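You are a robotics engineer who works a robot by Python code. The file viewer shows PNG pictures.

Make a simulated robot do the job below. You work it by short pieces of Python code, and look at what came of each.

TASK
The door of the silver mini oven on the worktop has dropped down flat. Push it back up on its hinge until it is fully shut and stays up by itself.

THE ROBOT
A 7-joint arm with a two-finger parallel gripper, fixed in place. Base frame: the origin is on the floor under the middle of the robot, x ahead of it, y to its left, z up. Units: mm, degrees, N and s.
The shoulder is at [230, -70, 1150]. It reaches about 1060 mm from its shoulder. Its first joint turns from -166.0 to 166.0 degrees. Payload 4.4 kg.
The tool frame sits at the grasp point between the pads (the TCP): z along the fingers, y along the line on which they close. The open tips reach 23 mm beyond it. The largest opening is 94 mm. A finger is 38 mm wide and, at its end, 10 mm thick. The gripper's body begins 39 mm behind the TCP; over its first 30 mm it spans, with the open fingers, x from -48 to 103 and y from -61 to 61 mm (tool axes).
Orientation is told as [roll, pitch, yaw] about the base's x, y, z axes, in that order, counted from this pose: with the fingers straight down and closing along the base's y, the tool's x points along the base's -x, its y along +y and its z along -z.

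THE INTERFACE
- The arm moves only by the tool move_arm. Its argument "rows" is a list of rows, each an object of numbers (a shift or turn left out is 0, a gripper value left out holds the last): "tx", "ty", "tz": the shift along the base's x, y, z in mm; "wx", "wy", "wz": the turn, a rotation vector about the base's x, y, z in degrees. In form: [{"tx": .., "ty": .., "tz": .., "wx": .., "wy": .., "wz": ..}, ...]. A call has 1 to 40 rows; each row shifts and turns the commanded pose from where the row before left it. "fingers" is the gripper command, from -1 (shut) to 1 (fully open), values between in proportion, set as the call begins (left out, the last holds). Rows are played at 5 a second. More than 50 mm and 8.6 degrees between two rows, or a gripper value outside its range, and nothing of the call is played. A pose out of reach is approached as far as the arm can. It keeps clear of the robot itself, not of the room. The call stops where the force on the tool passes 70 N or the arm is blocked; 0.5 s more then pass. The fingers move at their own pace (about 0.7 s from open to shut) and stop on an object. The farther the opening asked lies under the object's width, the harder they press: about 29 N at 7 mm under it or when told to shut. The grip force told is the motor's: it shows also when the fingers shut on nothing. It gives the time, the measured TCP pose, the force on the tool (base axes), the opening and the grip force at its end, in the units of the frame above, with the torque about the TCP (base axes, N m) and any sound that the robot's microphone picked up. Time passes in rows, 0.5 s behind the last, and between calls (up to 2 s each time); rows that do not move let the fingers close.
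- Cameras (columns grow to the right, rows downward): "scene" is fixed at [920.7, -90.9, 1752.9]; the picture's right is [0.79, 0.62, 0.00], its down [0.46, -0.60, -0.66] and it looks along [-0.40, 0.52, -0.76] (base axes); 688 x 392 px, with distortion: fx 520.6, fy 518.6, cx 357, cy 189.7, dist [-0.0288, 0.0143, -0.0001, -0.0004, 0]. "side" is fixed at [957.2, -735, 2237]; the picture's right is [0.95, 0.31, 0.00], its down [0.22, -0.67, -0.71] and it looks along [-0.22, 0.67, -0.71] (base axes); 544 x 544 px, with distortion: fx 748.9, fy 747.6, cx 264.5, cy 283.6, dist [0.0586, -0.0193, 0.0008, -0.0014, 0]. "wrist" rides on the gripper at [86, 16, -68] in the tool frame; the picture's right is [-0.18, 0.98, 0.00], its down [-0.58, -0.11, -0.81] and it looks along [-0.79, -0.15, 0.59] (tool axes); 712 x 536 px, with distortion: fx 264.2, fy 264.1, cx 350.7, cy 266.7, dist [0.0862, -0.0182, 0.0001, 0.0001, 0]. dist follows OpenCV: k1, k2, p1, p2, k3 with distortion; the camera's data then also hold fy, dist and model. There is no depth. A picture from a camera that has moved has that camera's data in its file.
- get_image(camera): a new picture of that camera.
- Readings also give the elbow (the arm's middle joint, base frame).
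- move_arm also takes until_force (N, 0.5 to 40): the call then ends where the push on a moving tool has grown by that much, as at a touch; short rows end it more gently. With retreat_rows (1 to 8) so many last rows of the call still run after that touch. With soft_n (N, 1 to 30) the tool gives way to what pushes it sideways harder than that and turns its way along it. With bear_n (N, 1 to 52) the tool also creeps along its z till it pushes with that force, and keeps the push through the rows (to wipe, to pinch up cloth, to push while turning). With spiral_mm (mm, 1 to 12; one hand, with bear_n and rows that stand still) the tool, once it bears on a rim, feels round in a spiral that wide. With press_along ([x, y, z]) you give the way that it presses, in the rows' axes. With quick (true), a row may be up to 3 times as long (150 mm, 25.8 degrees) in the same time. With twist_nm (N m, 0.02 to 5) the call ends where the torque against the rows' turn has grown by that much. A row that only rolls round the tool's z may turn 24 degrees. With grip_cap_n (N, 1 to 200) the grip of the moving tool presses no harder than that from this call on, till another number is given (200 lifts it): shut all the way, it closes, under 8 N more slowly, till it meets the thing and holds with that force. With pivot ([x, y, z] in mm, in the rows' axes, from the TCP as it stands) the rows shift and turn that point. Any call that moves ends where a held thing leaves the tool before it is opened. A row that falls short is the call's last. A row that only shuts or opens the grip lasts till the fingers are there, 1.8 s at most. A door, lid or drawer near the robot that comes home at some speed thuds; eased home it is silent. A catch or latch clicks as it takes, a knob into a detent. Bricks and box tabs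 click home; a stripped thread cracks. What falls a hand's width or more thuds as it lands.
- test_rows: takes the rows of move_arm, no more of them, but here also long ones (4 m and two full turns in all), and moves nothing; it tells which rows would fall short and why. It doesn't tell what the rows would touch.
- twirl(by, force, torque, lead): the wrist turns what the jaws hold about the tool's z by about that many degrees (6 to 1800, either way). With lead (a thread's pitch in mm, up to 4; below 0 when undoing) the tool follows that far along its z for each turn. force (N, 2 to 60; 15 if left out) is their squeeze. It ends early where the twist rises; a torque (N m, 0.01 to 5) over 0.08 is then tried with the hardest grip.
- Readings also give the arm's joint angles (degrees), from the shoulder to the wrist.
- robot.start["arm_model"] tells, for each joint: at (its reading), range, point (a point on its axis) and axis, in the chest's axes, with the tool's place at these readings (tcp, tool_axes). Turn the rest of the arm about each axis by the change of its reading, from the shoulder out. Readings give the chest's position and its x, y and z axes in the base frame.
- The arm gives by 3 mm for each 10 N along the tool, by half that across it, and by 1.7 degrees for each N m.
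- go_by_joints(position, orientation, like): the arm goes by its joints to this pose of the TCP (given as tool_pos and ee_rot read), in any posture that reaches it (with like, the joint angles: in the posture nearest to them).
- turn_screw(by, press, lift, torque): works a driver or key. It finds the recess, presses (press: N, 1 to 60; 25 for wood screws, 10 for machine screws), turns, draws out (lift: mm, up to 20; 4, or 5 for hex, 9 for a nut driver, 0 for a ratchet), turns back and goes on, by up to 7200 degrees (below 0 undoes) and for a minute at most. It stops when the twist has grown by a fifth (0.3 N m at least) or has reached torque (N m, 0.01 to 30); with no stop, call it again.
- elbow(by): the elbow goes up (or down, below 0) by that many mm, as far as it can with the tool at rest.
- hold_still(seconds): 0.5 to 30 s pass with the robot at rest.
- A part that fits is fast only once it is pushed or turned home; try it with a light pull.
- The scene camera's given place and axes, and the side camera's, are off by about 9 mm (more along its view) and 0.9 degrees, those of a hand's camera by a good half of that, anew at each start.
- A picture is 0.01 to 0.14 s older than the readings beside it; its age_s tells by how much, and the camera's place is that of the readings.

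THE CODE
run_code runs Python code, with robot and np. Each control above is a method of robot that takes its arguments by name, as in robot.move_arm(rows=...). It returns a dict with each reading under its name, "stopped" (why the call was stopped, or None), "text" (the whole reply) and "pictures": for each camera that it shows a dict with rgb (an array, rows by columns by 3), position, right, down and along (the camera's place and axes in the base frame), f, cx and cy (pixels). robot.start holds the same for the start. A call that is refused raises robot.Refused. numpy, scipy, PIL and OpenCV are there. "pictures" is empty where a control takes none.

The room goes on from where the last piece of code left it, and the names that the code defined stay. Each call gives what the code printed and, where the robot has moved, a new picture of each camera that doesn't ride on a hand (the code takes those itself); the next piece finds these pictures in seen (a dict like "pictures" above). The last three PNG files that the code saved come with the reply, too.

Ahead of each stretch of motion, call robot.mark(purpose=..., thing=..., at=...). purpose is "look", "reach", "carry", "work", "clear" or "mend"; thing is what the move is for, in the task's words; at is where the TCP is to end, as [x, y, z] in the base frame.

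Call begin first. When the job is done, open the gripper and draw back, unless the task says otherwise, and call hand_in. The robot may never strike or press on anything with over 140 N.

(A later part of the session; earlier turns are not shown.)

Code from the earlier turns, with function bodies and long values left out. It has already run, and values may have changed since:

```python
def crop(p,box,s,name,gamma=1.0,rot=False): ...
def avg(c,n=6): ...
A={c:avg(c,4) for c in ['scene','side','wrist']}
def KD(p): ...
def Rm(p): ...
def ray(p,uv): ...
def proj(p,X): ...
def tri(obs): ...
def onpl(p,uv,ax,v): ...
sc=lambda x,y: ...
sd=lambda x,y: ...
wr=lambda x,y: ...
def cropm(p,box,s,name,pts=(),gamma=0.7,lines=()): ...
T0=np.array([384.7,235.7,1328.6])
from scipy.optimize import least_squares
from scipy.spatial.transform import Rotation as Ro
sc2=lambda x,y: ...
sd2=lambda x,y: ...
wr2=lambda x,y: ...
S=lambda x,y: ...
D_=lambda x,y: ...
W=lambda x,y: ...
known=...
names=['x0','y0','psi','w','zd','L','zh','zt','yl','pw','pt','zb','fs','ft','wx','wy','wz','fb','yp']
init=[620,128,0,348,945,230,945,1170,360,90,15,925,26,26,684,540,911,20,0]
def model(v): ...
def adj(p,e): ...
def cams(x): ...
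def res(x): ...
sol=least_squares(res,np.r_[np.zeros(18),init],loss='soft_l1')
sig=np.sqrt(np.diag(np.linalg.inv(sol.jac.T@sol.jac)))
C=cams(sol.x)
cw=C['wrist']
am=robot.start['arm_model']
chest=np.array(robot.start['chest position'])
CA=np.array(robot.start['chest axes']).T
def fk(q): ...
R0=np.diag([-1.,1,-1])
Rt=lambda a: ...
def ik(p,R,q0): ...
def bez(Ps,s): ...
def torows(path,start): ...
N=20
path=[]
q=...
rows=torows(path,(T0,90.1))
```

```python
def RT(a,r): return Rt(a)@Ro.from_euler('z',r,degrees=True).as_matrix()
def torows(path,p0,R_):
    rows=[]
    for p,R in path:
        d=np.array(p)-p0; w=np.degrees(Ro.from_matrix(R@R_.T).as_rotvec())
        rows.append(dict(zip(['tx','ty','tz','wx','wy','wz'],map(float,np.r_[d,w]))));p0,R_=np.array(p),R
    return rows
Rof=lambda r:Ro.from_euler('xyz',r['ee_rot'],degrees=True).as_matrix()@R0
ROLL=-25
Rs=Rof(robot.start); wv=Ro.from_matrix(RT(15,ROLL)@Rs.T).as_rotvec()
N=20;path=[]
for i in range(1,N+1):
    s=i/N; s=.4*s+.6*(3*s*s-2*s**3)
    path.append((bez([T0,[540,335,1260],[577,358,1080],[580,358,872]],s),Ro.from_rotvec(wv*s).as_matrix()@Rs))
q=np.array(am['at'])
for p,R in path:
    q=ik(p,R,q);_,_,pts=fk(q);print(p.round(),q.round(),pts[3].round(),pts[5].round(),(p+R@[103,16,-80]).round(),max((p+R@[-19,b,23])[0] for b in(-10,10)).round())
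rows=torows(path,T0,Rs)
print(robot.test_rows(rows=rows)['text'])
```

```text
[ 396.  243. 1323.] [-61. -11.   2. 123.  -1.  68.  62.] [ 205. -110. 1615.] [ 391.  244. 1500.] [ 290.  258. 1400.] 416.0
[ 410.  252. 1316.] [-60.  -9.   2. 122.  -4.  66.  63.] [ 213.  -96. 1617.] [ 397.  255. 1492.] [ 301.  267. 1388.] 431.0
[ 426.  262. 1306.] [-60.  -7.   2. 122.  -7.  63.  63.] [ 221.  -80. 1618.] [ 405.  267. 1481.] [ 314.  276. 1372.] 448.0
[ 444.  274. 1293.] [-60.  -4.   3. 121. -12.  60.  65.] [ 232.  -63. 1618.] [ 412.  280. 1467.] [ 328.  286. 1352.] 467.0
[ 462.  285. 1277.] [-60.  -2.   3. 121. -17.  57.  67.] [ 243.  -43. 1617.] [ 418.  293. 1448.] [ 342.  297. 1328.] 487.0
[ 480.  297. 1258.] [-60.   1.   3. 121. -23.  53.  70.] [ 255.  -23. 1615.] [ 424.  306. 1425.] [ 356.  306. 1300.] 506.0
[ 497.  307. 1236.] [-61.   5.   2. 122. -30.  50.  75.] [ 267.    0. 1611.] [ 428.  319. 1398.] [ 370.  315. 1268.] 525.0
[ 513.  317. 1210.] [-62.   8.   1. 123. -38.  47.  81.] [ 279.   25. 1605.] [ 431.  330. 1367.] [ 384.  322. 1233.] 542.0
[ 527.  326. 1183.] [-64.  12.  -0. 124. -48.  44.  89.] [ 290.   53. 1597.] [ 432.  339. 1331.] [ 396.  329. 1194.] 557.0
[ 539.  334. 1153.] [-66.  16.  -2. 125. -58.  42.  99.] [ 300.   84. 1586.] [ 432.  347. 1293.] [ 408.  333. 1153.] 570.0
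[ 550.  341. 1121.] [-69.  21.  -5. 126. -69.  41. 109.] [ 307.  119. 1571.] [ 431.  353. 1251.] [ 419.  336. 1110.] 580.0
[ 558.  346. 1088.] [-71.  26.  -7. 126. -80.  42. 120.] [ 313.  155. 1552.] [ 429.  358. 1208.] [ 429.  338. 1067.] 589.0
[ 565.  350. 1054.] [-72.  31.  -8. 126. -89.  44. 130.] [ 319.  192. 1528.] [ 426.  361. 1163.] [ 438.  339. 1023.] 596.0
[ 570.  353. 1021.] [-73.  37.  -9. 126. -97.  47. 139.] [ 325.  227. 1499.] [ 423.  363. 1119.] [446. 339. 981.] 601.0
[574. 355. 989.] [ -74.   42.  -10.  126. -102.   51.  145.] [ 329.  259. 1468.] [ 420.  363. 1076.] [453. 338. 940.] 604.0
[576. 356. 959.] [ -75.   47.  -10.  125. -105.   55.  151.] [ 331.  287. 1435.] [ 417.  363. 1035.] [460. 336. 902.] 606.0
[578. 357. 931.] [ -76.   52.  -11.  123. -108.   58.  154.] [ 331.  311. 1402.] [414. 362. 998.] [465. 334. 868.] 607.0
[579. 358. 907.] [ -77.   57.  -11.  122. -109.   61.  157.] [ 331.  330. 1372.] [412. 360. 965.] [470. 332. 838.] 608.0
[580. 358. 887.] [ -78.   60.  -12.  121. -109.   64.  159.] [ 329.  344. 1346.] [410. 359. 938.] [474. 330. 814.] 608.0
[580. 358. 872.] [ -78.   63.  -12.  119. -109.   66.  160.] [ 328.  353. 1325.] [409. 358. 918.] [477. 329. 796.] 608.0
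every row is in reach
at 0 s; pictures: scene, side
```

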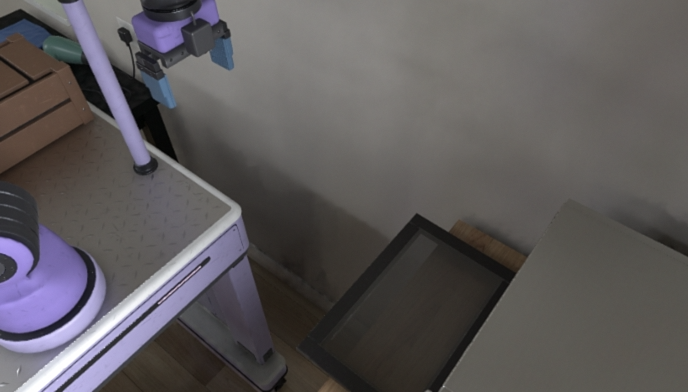

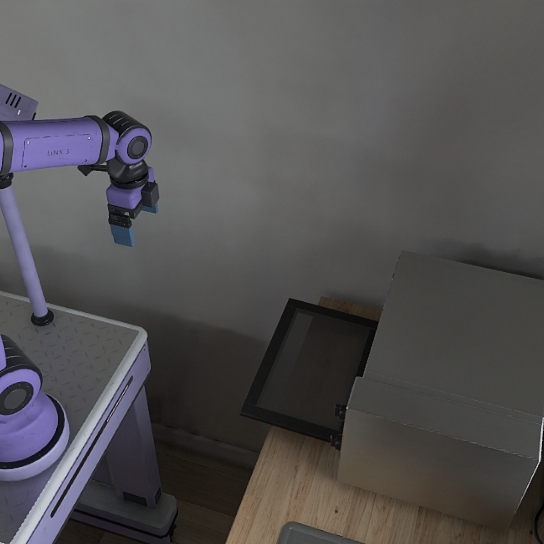

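```python
robot.mark(purpose="reach",thing="door of the silver mini oven",at=[580,358,872])
r=robot.move_arm(rows=rows,fingers=-1); print(r['text'])
cmd=path[-1]
B={c:avg(c,2) for c in ['wrist','scene','side']}; rB=r
crop(B['wrist'],(0,0,712,536),2,'w.png',0.7)
```

```text
t: 5.1
tool_pos: [577.7, 358.4, 873.8]
ee_rot: [-57.9, -61.1, 61.4]
force: [0.2, 0.1, 0.2]
torque: [-0.02, -0.03, 0.01]
opening: 0.1
gripper_force: 21.5
joint angles: [-78.0, 62.7, -11.5, 119.7, -109.5, 66.1, 160.3]
elbow: [327.6, 353.2, 1328.3]
joints allow a turn about the tool's z of: [40.0, -250.0]
chest position: [231.2, 0.9, 1148.9]
chest axes: [[1.0, 0.0, -0.001], [0.0, 1.0, -0.0008], [0.001, 0.0008, 1.0]]
at 5 s; pictures: scene, side, w.png
```

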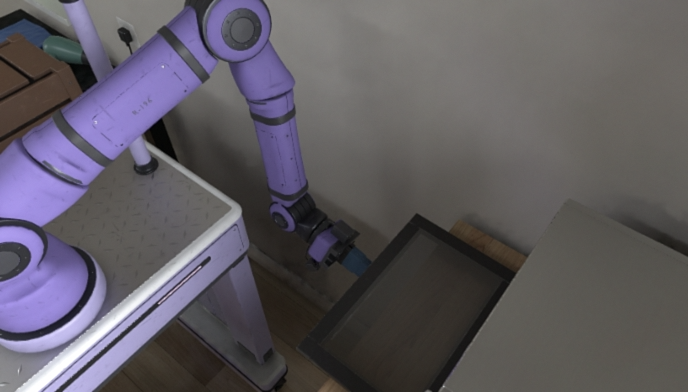

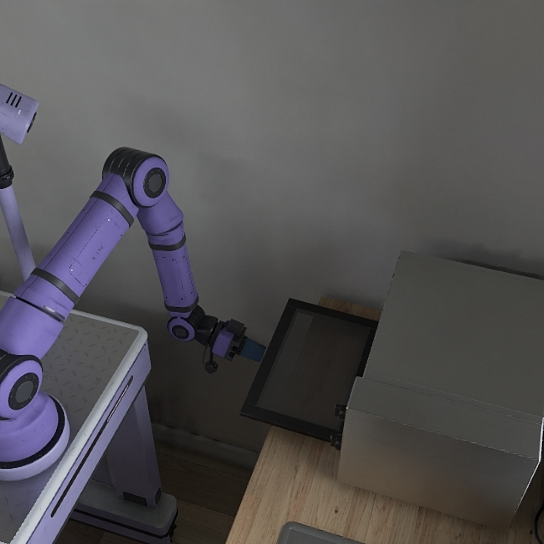

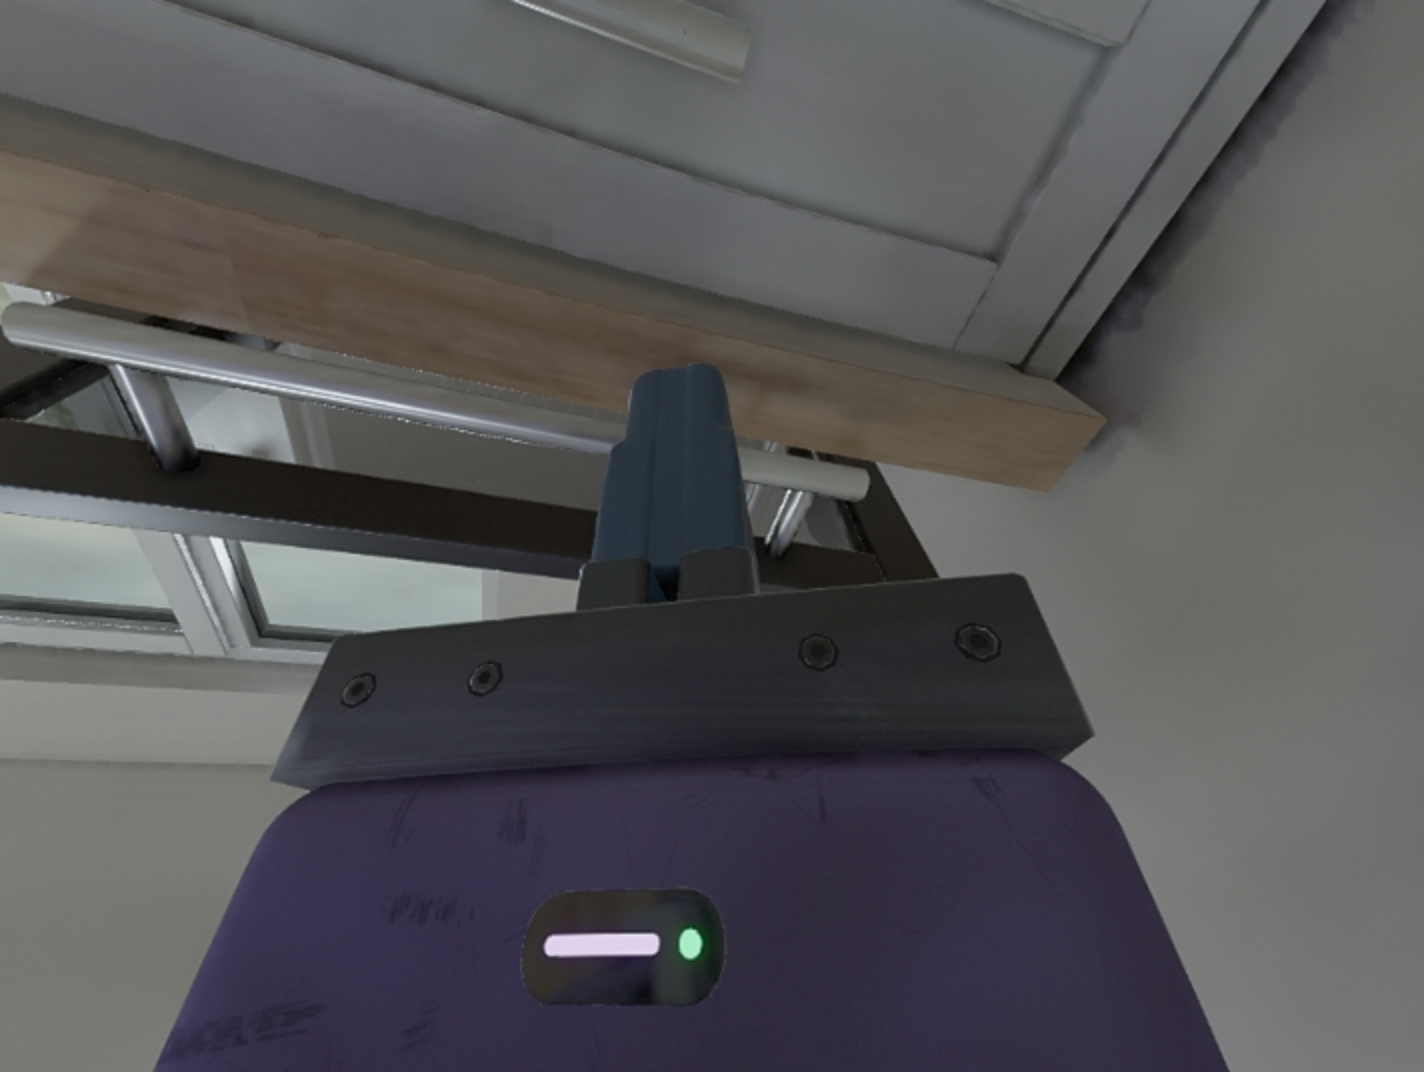

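```python
def adjw(p,r):
    e=sol.x[12:18]; M=Rof(r)@Rs.T
    return adj(p,np.r_[M@e[:3],M@e[3:]])
cb=adjw(B['wrist'],rB)
h=lambda x,y:(cb,(x/2-.5,y/2-.5))
w9=lambda x,y:(cw,(330+x/9-.5,135+y/9-.5))
print('handle L',tri([h(866,485),w9(1243,183)]))
print('handle R',tri([h(8,323),w9(198,365)]))
print('post L',tri([h(803,476),w9(1150,195)]))
print('post R',tri([h(125,342),w9(285,350)]))
print('worktop top corner',tri([h(1048,491),(cw,W(1368,226)[1])]))
print('worktop low corner',tri([h(1106,419),(cw,W(1325,170)[1])]))
print('drawer handle end',tri([h(745,52),w9(838,195)]))
print('seam L low',tri([h(887,582),(cw,W(1148,153)[1])]))
for z in (933,936): print('post feet',onpl(*h(177,462),2,z),onpl(*h(775,551),2,z),'edge low',onpl(*h(5,486),2,z),onpl(*h(300,526),2,z),'inner',onpl(*h(300,468),2,z))
print('edge top',onpl(*h(5,512),0,623),onpl(*h(570,577),0,623),'low',onpl(*h(5,486),0,623),onpl(*h(300,526),0,623))
for u in [(600,417),(596,450),(760,449),(755,483),(300,357),(295,398)]:
    o,d=ray(*h(*u)); print(u,o.round(),np.degrees(np.arctan2(d[2],d[0])))
pB=np.array(rB['tool_pos']);RB=Rof(rB)
tp=[pB+RB@[a,b,23] for a in(-19,19) for b in(-10,10)]
cropm(adj(B['scene'],sol.x[:6]),(280,190,420,300),8,'a.png',tp)
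cropm(adj(B['side'],sol.x[6:12]),(180,290,300,400),8,'b.png',tp)
cropm(cb,(250,140,480,330),4,'c.png',tp)
```

```text
handle L (array([640.7, 430.9, 896.9]), [0.3, 0.3])
handle R (array([640.1, 193.5, 896.7]), [0.0, 0.0])
post L (array([639.8, 409. , 897.7]), [1.9, 1.9])
post R (array([640.8, 215.2, 896.1]), [0.6, 0.6])
worktop top corner (array([686.3, 546.9, 909.4]), [0.7, 0.7])
worktop low corner (array([688.1, 547.5, 872.2]), [0.1, 0.1])
drawer handle end (array([689.7, 360.9, 797.4]), [0.4, 0.4])
seam L low (array([628.7, 456.9, 932.3]), [4.0, 4.0])
post feet [641.2 215.8 933. ] [640.6 409.  933. ] edge low [620.9 191.7 933. ] [619.7 256.2 933. ] inner [647.5 244.  933. ]
post feet [645.  212.9 936. ] [644.4 410.8 936. ] edge low [624.2 188.2 936. ] [623.  254.2 936. ] inner [651.4 241.8 936. ]
edge top [623.  185.7 944.4] [623.  333.  943.9] low [623.  189.4 934.9] [623.  254.2 936. ]
(600, 417) [485. 337. 810.] 27.314516352109788
(596, 450) [485. 337. 810.] 30.711374386480152
(760, 449) [485. 337. 810.] 27.45692610724644
(755, 483) [485. 337. 810.] 31.228020172845902
(300, 357) [485. 337. 810.] 27.369979744821702
(295, 398) [485. 337. 810.] 31.034106192931027
at 5 s; pictures: a.png, b.png, c.png
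```

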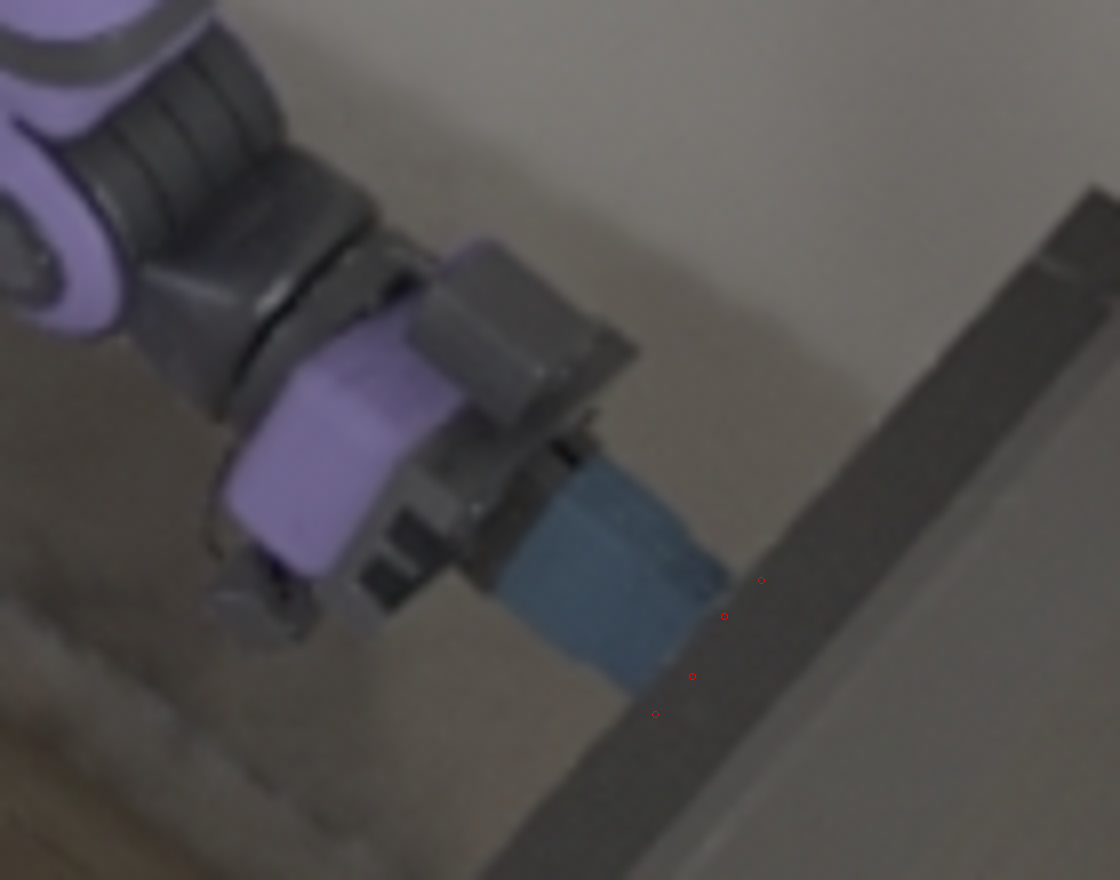

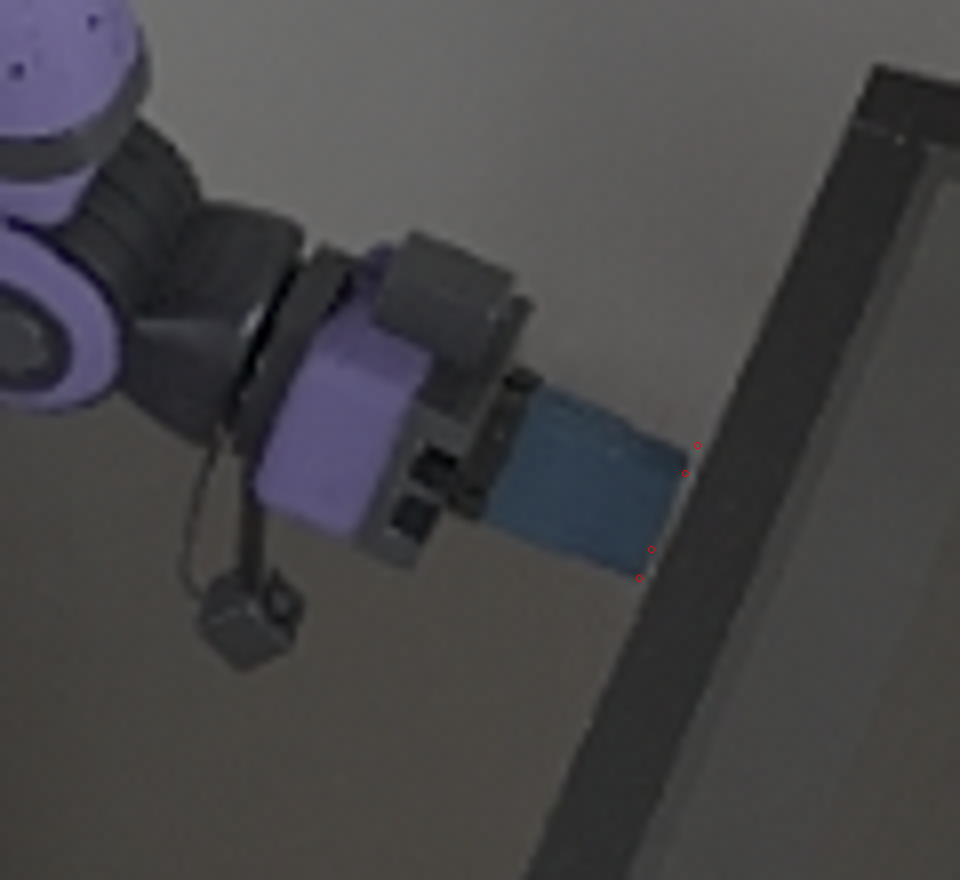

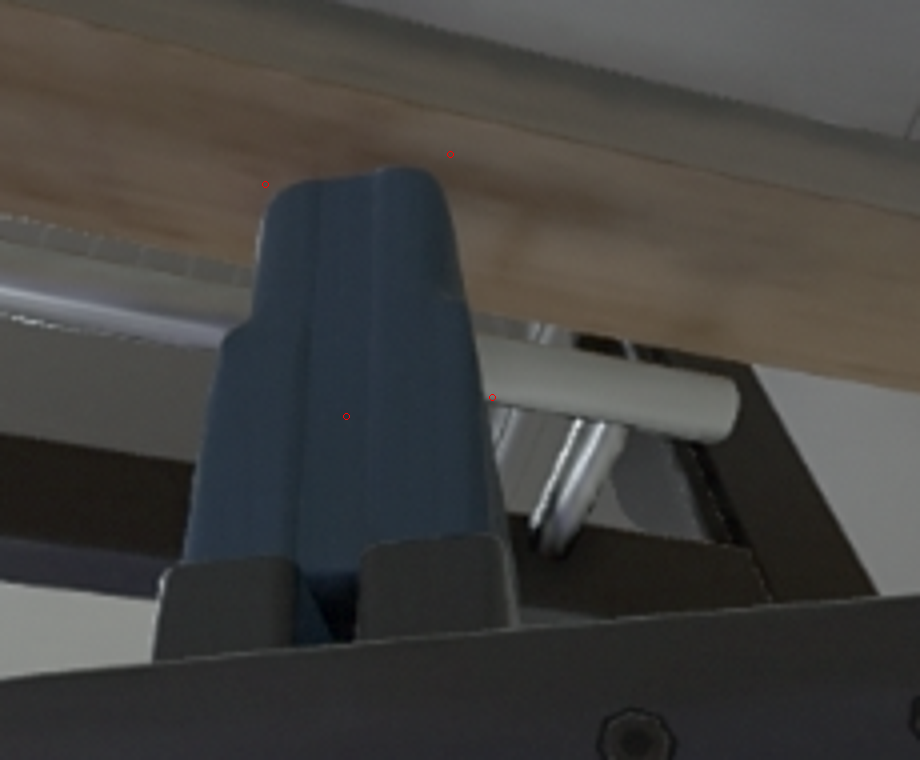

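```python
H=np.array([857.,932.]); h0=np.array([640.5,897.])-H
def pose(th,gap=0):
    t=np.radians(th); hp=H+np.array([[np.cos(t),np.sin(t)],[-np.sin(t),np.cos(t)]])@h0
    a=15+55*min(max(th,0),80)/80; ar=np.radians(a)
    u=np.array([np.cos(ar),-np.sin(ar)]); m=np.array([np.sin(ar),np.cos(ar)])
    p=hp-2*u-(27.2+gap)*m
    return np.array([p[0],352,p[1]]),RT(a,ROLL)
p0=pose(0)[0]; st=np.array([579,358,873.])
path=[(bez([st,[605,353,862],[p0[0]+1,352,854],p0],s),RT(15,ROLL)) for s in (.17,.38,.6,.8,1)]
w=np.array([2,2.8,3.5]+[4]*14+[3.6,3.2,2.8,2.4,2,1.5]); ths=np.cumsum(w)*78/w.sum()
path+=[pose(t) for t in ths]
rows=torows(path,st,cmd[1])
q=np.array(rB['joint angles'])
for p,R in path:
    q=ik(p,R,q)
print([p.round().tolist() for p,R in path],q.round())
t=robot.test_rows(rows=rows)['text']; print(t)
if 'every row is in reach' in t:
    robot.mark(purpose="work",thing="door of the silver mini oven",at=path[-1][0].round().tolist())
    r=robot.move_arm(rows=rows); print(r['text']); cmd=path[-1]
    E={c:avg(c,2) for c in ['wrist','scene','side']}; rE=r
    crop(E['wrist'],(0,0,712,536),2,'w.png',0.7)
    crop(E['side'],(260,180,480,500),4,'b.png',0.6)
```

```text
[[592.0, 356.0, 868.0], [608.0, 354.0, 863.0], [621.0, 353.0, 861.0], [629.0, 352.0, 864.0], [632.0, 352.0, 871.0], [630.0, 352.0, 879.0], [628.0, 352.0, 890.0], [626.0, 352.0, 903.0], [625.0, 352.0, 919.0], [626.0, 352.0, 934.0], [627.0, 352.0, 950.0], [629.0, 352.0, 965.0], [632.0, 352.0, 980.0], [636.0, 352.0, 995.0], [642.0, 352.0, 1009.0], [648.0, 352.0, 1023.0], [655.0, 352.0, 1037.0], [663.0, 352.0, 1050.0], [672.0, 352.0, 1063.0], [681.0, 352.0, 1075.0], [692.0, 352.0, 1086.0], [703.0, 352.0, 1096.0], [713.0, 352.0, 1105.0], [723.0, 352.0, 1112.0], [732.0, 352.0, 1118.0], [740.0, 352.0, 1122.0], [747.0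, 352.0, 1126.0], [752.0, 352.0, 1128.0]] [-31.  32.  16.  99. -38.  40.  46.]
every row is in reach
t: 11.0
tool_pos: [750.7, 351.5, 1128.2]
ee_rot: [-9.6, -19.3, 26.6]
force: [-0.3, 0.9, -0.3]
torque: [0.02, -0.03, 0.03]
opening: 0.1
gripper_force: 21.7
joint angles: [-32.7, 31.6, 13.9, 99.0, -36.0, 39.7, 44.7]
elbow: [459.2, 87.6, 1524.2]
joints allow a turn about the tool's z of: [200.0, -240.0]
chest position: [231.6, 0.5, 1148.8]
chest axes: [[1.0, 0.0, -0.0014], [0.0, 1.0, -0.0004], [0.0014, 0.0004, 1.0]]
at 11 s; pictures: scene, side, w.png, b.png
```

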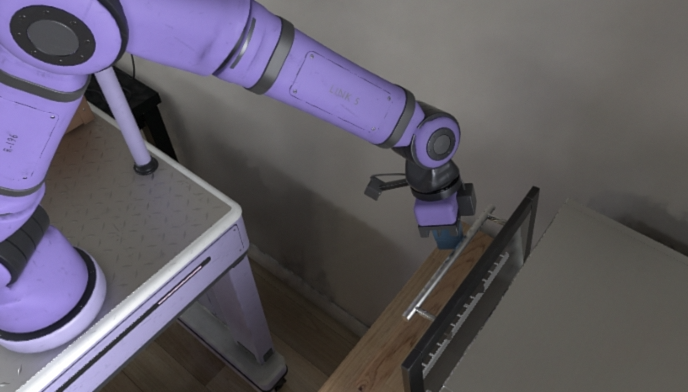

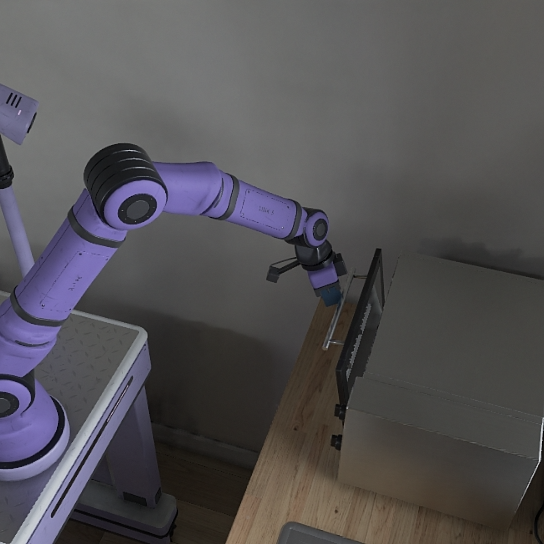

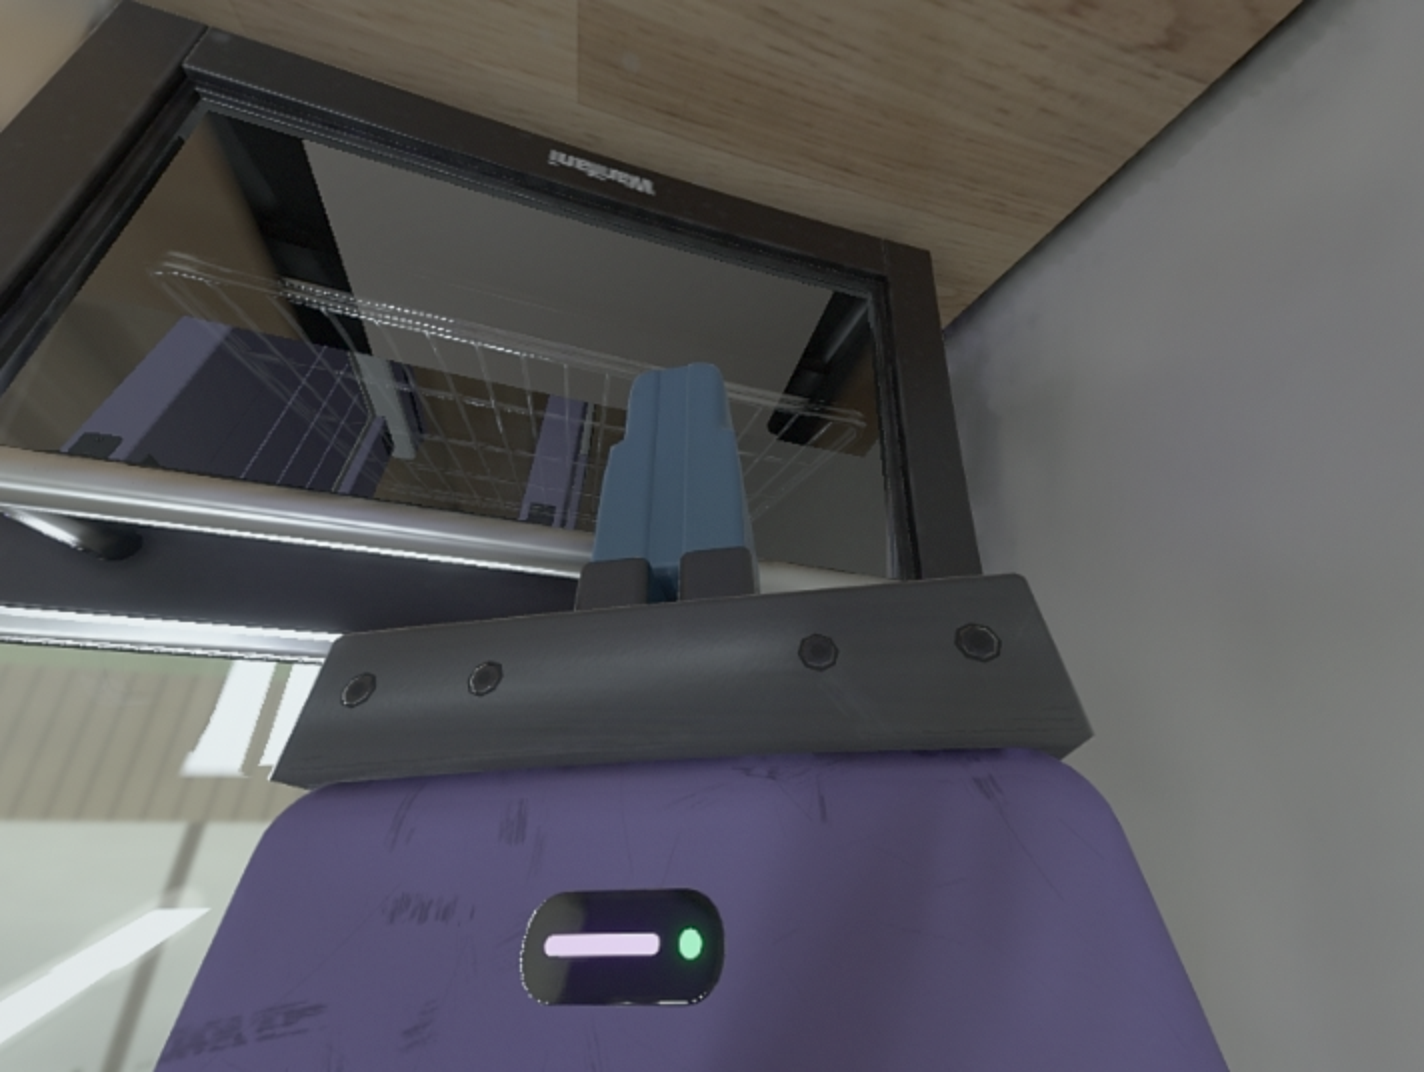

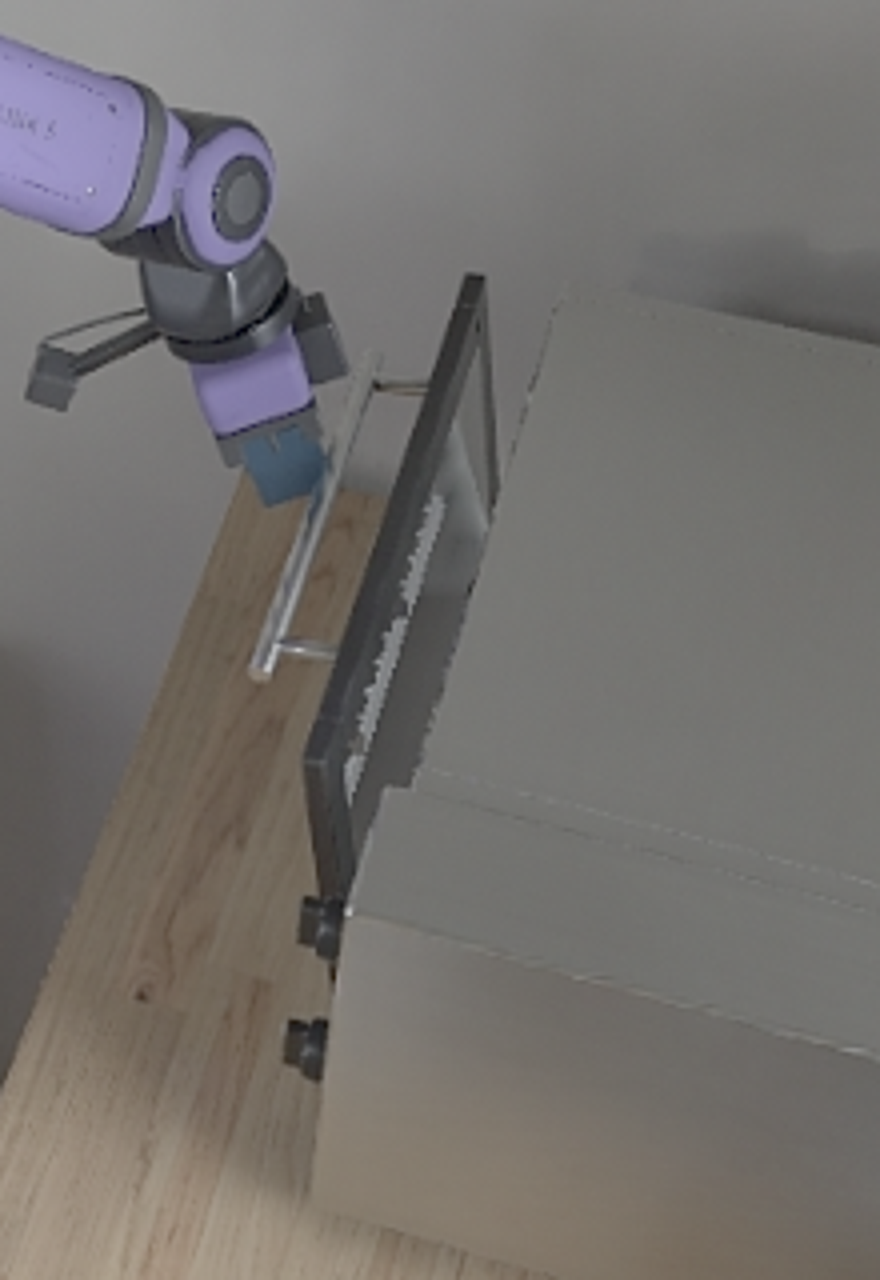

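```python
ths=list(np.arange(79.2,86.5,1.2))+list(np.arange(87.0,92.1,.6))
path=[pose(t) for t in ths]
rows=torows(path,*cmd)
robot.mark(purpose="work",thing="door of the silver mini oven",at=pose(89.5)[0].round().tolist())
r=robot.move_arm(rows=rows,until_force=8); print(r['text'])
G={c:avg(c,2) for c in ['wrist','scene','side']}; rG=r
crop(G['wrist'],(0,0,712,536),2,'w.png',0.7)
crop(G['side'],(260,180,480,500),4,'b.png',0.6)
crop(G['scene'],(380,160,640,392),4,'a.png',0.6)
```

```text
t: 13.9
tool_pos: [785.8, 353.3, 1140.0]
ee_rot: [-8.8, -18.0, 26.3]
force: [-4.1, -1.2, -0.7]
torque: [-0.02, -0.05, -0.01]
opening: 0.1
gripper_force: 22.2
joint angles: [-29.5, 34.1, 15.7, 92.9, -32.8, 43.2, 38.7]
elbow: [482.2, 84.5, 1515.7]
joints allow a turn about the tool's z of: [200.0, -230.0]
chest position: [231.4, 0.4, 1148.8]
chest axes: [[1.0, 0.0, -0.0012], [0.0, 1.0, -0.0004], [0.0012, 0.0004, 1.0]]
heard: click
stopped in row 12: the force on the tool changed by as much as was asked; the commanded pose now lies on the row's line, as far along as the tool got
at 14 s; pictures: scene, side, w.png, b.png, a.png
```

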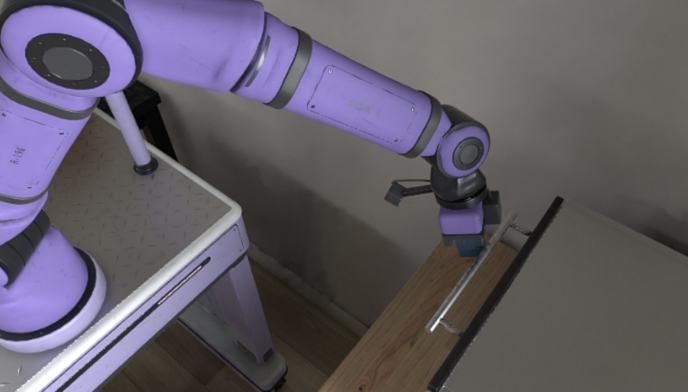

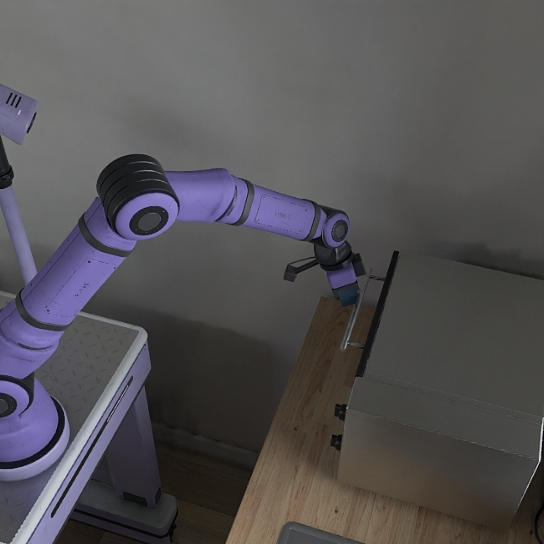

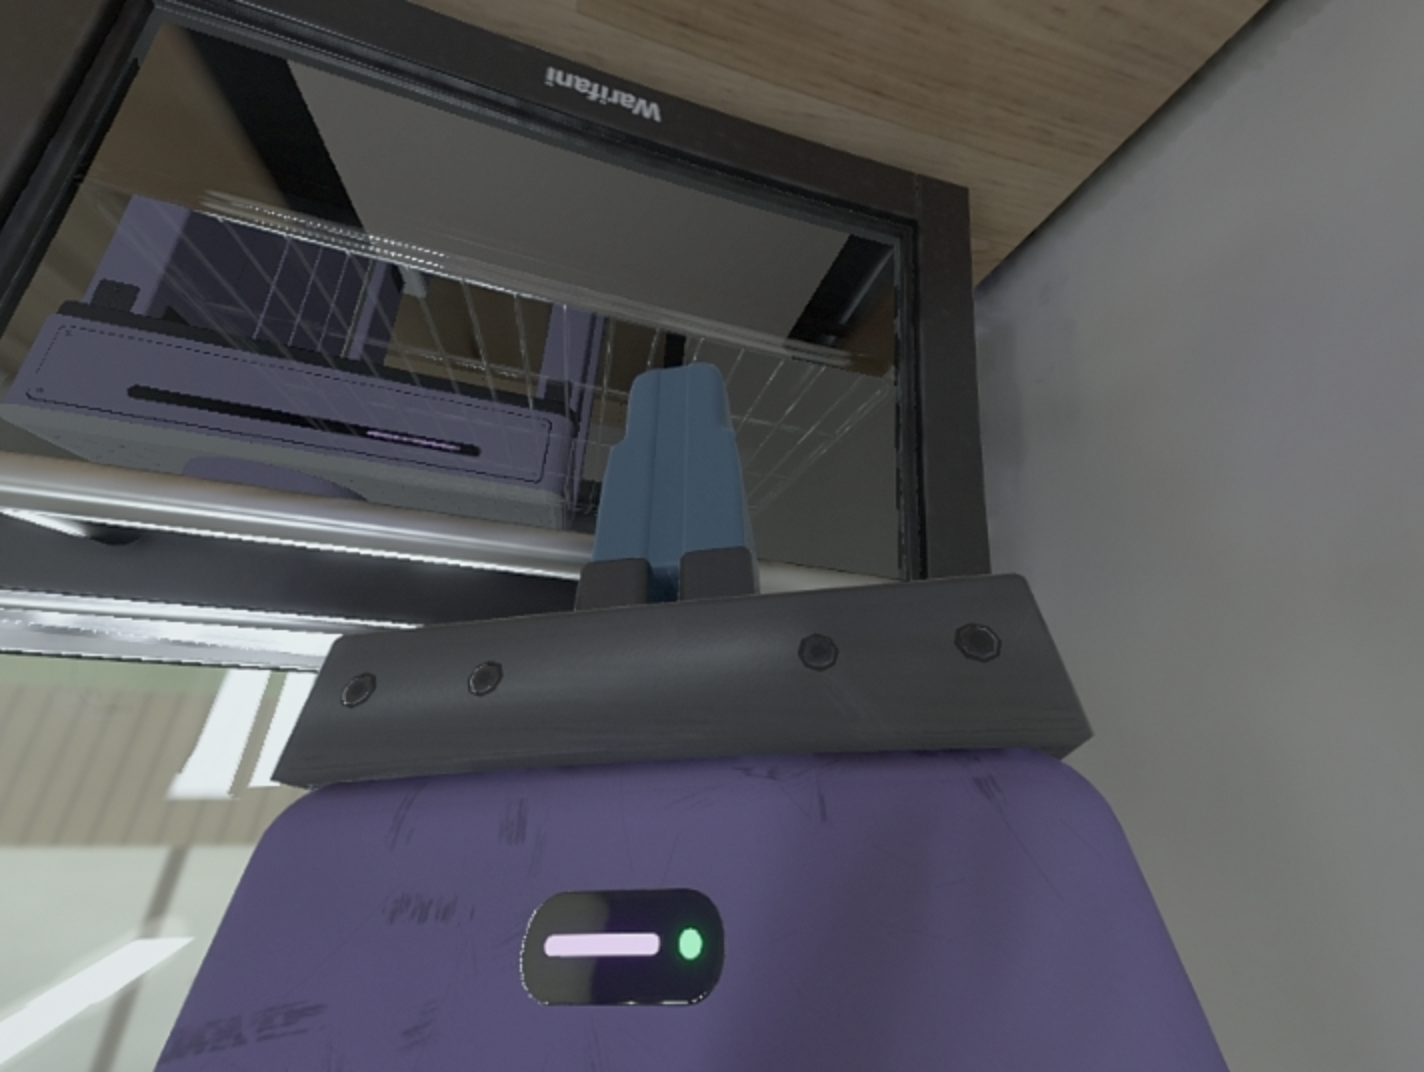

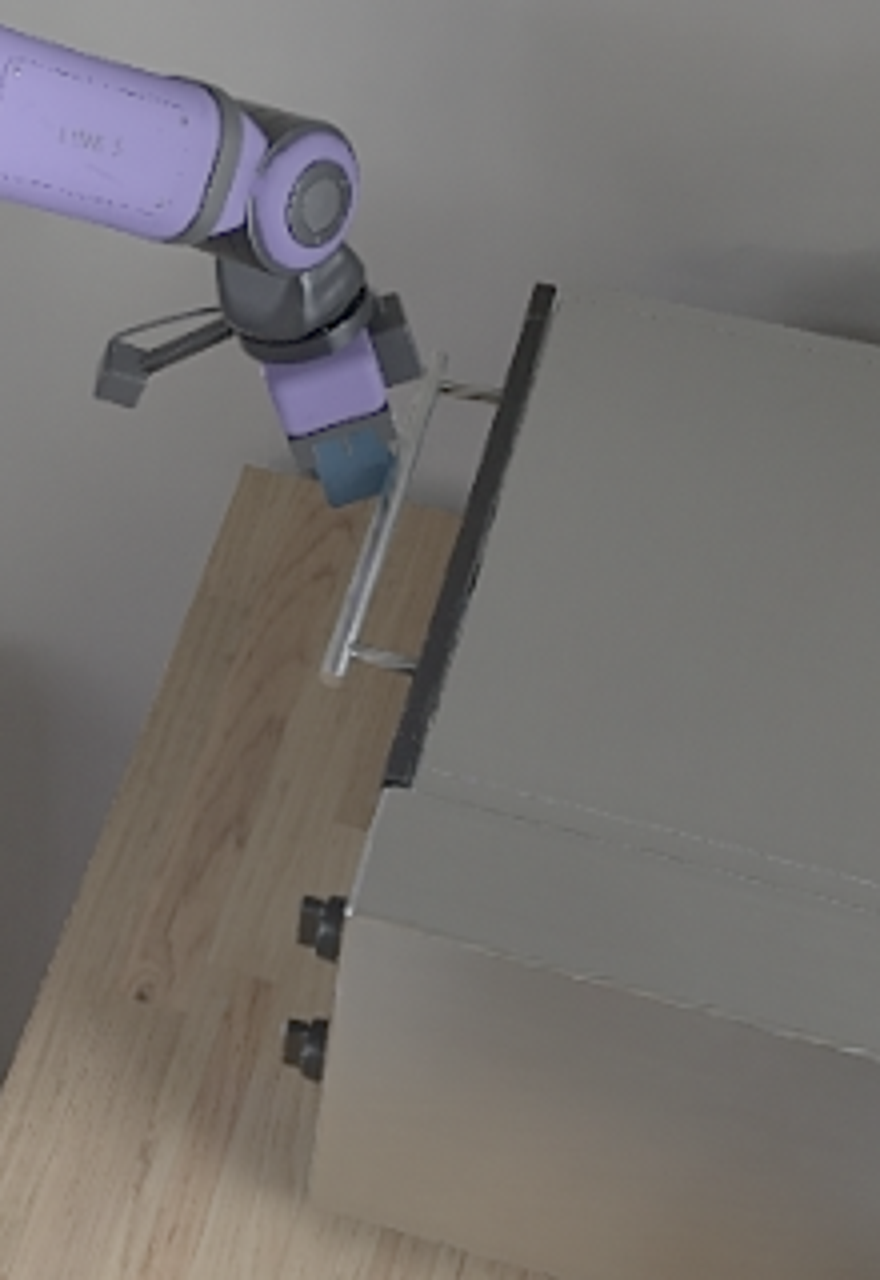

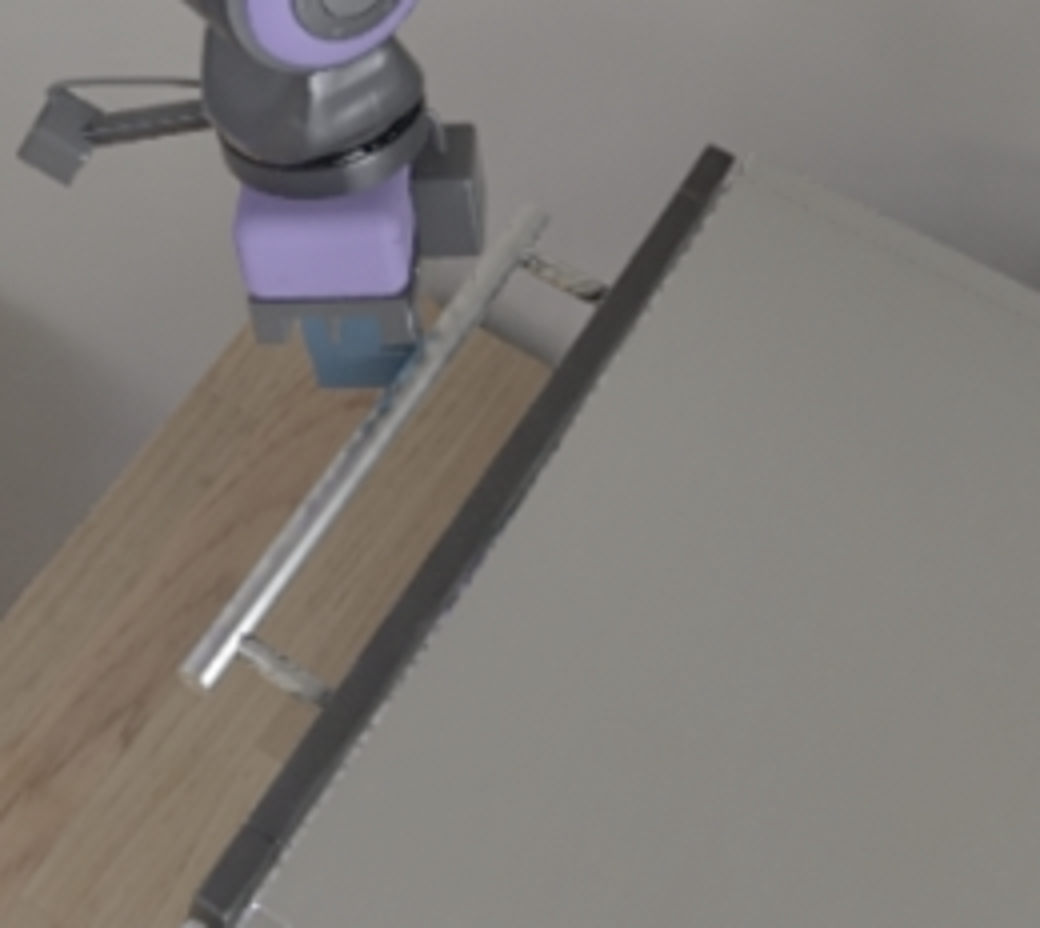

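```python
robot.mark(purpose="clear",thing="door of the silver mini oven",at=[641,353,1205])
r=robot.move_arm(rows=[dict(tx=-8),dict(tx=-17,tz=3)])
r=robot.move_arm(rows=[dict(tx=-a,tz=b) for a,b in [(18,7),(27,13),(30,16),(27,16),(18,10)]],fingers=1); print(r['text'])
Z={c:avg(c,3) for c in ['wrist','scene','side']}
crop(Z['wrist'],(0,0,712,536),2,'w.png',0.7)
crop(Z['side'],(260,180,480,500),4,'b.png',0.6)
crop(Z['scene'],(380,160,640,392),4,'a.png',0.6)
```

```text
t: 16.4
tool_pos: [641.2, 349.6, 1205.5]
ee_rot: [-8.7, -18.0, 26.3]
force: [0.0, -0.1, -0.2]
torque: [0.0, 0.03, -0.04]
opening: 93.9
gripper_force: 0.1
joint angles: [-35.9, 19.0, 17.5, 107.4, -30.3, 45.6, 46.7]
elbow: [376.0, 50.9, 1577.5]
joints allow a turn about the tool's z of: [160.0, -240.0]
chest position: [231.4, 0.4, 1148.8]
chest axes: [[1.0, 0.0, -0.0012], [0.0, 1.0, -0.0003], [0.0012, 0.0003, 1.0]]
at 16 s; pictures: scene, side, w.png, b.png, a.png
```

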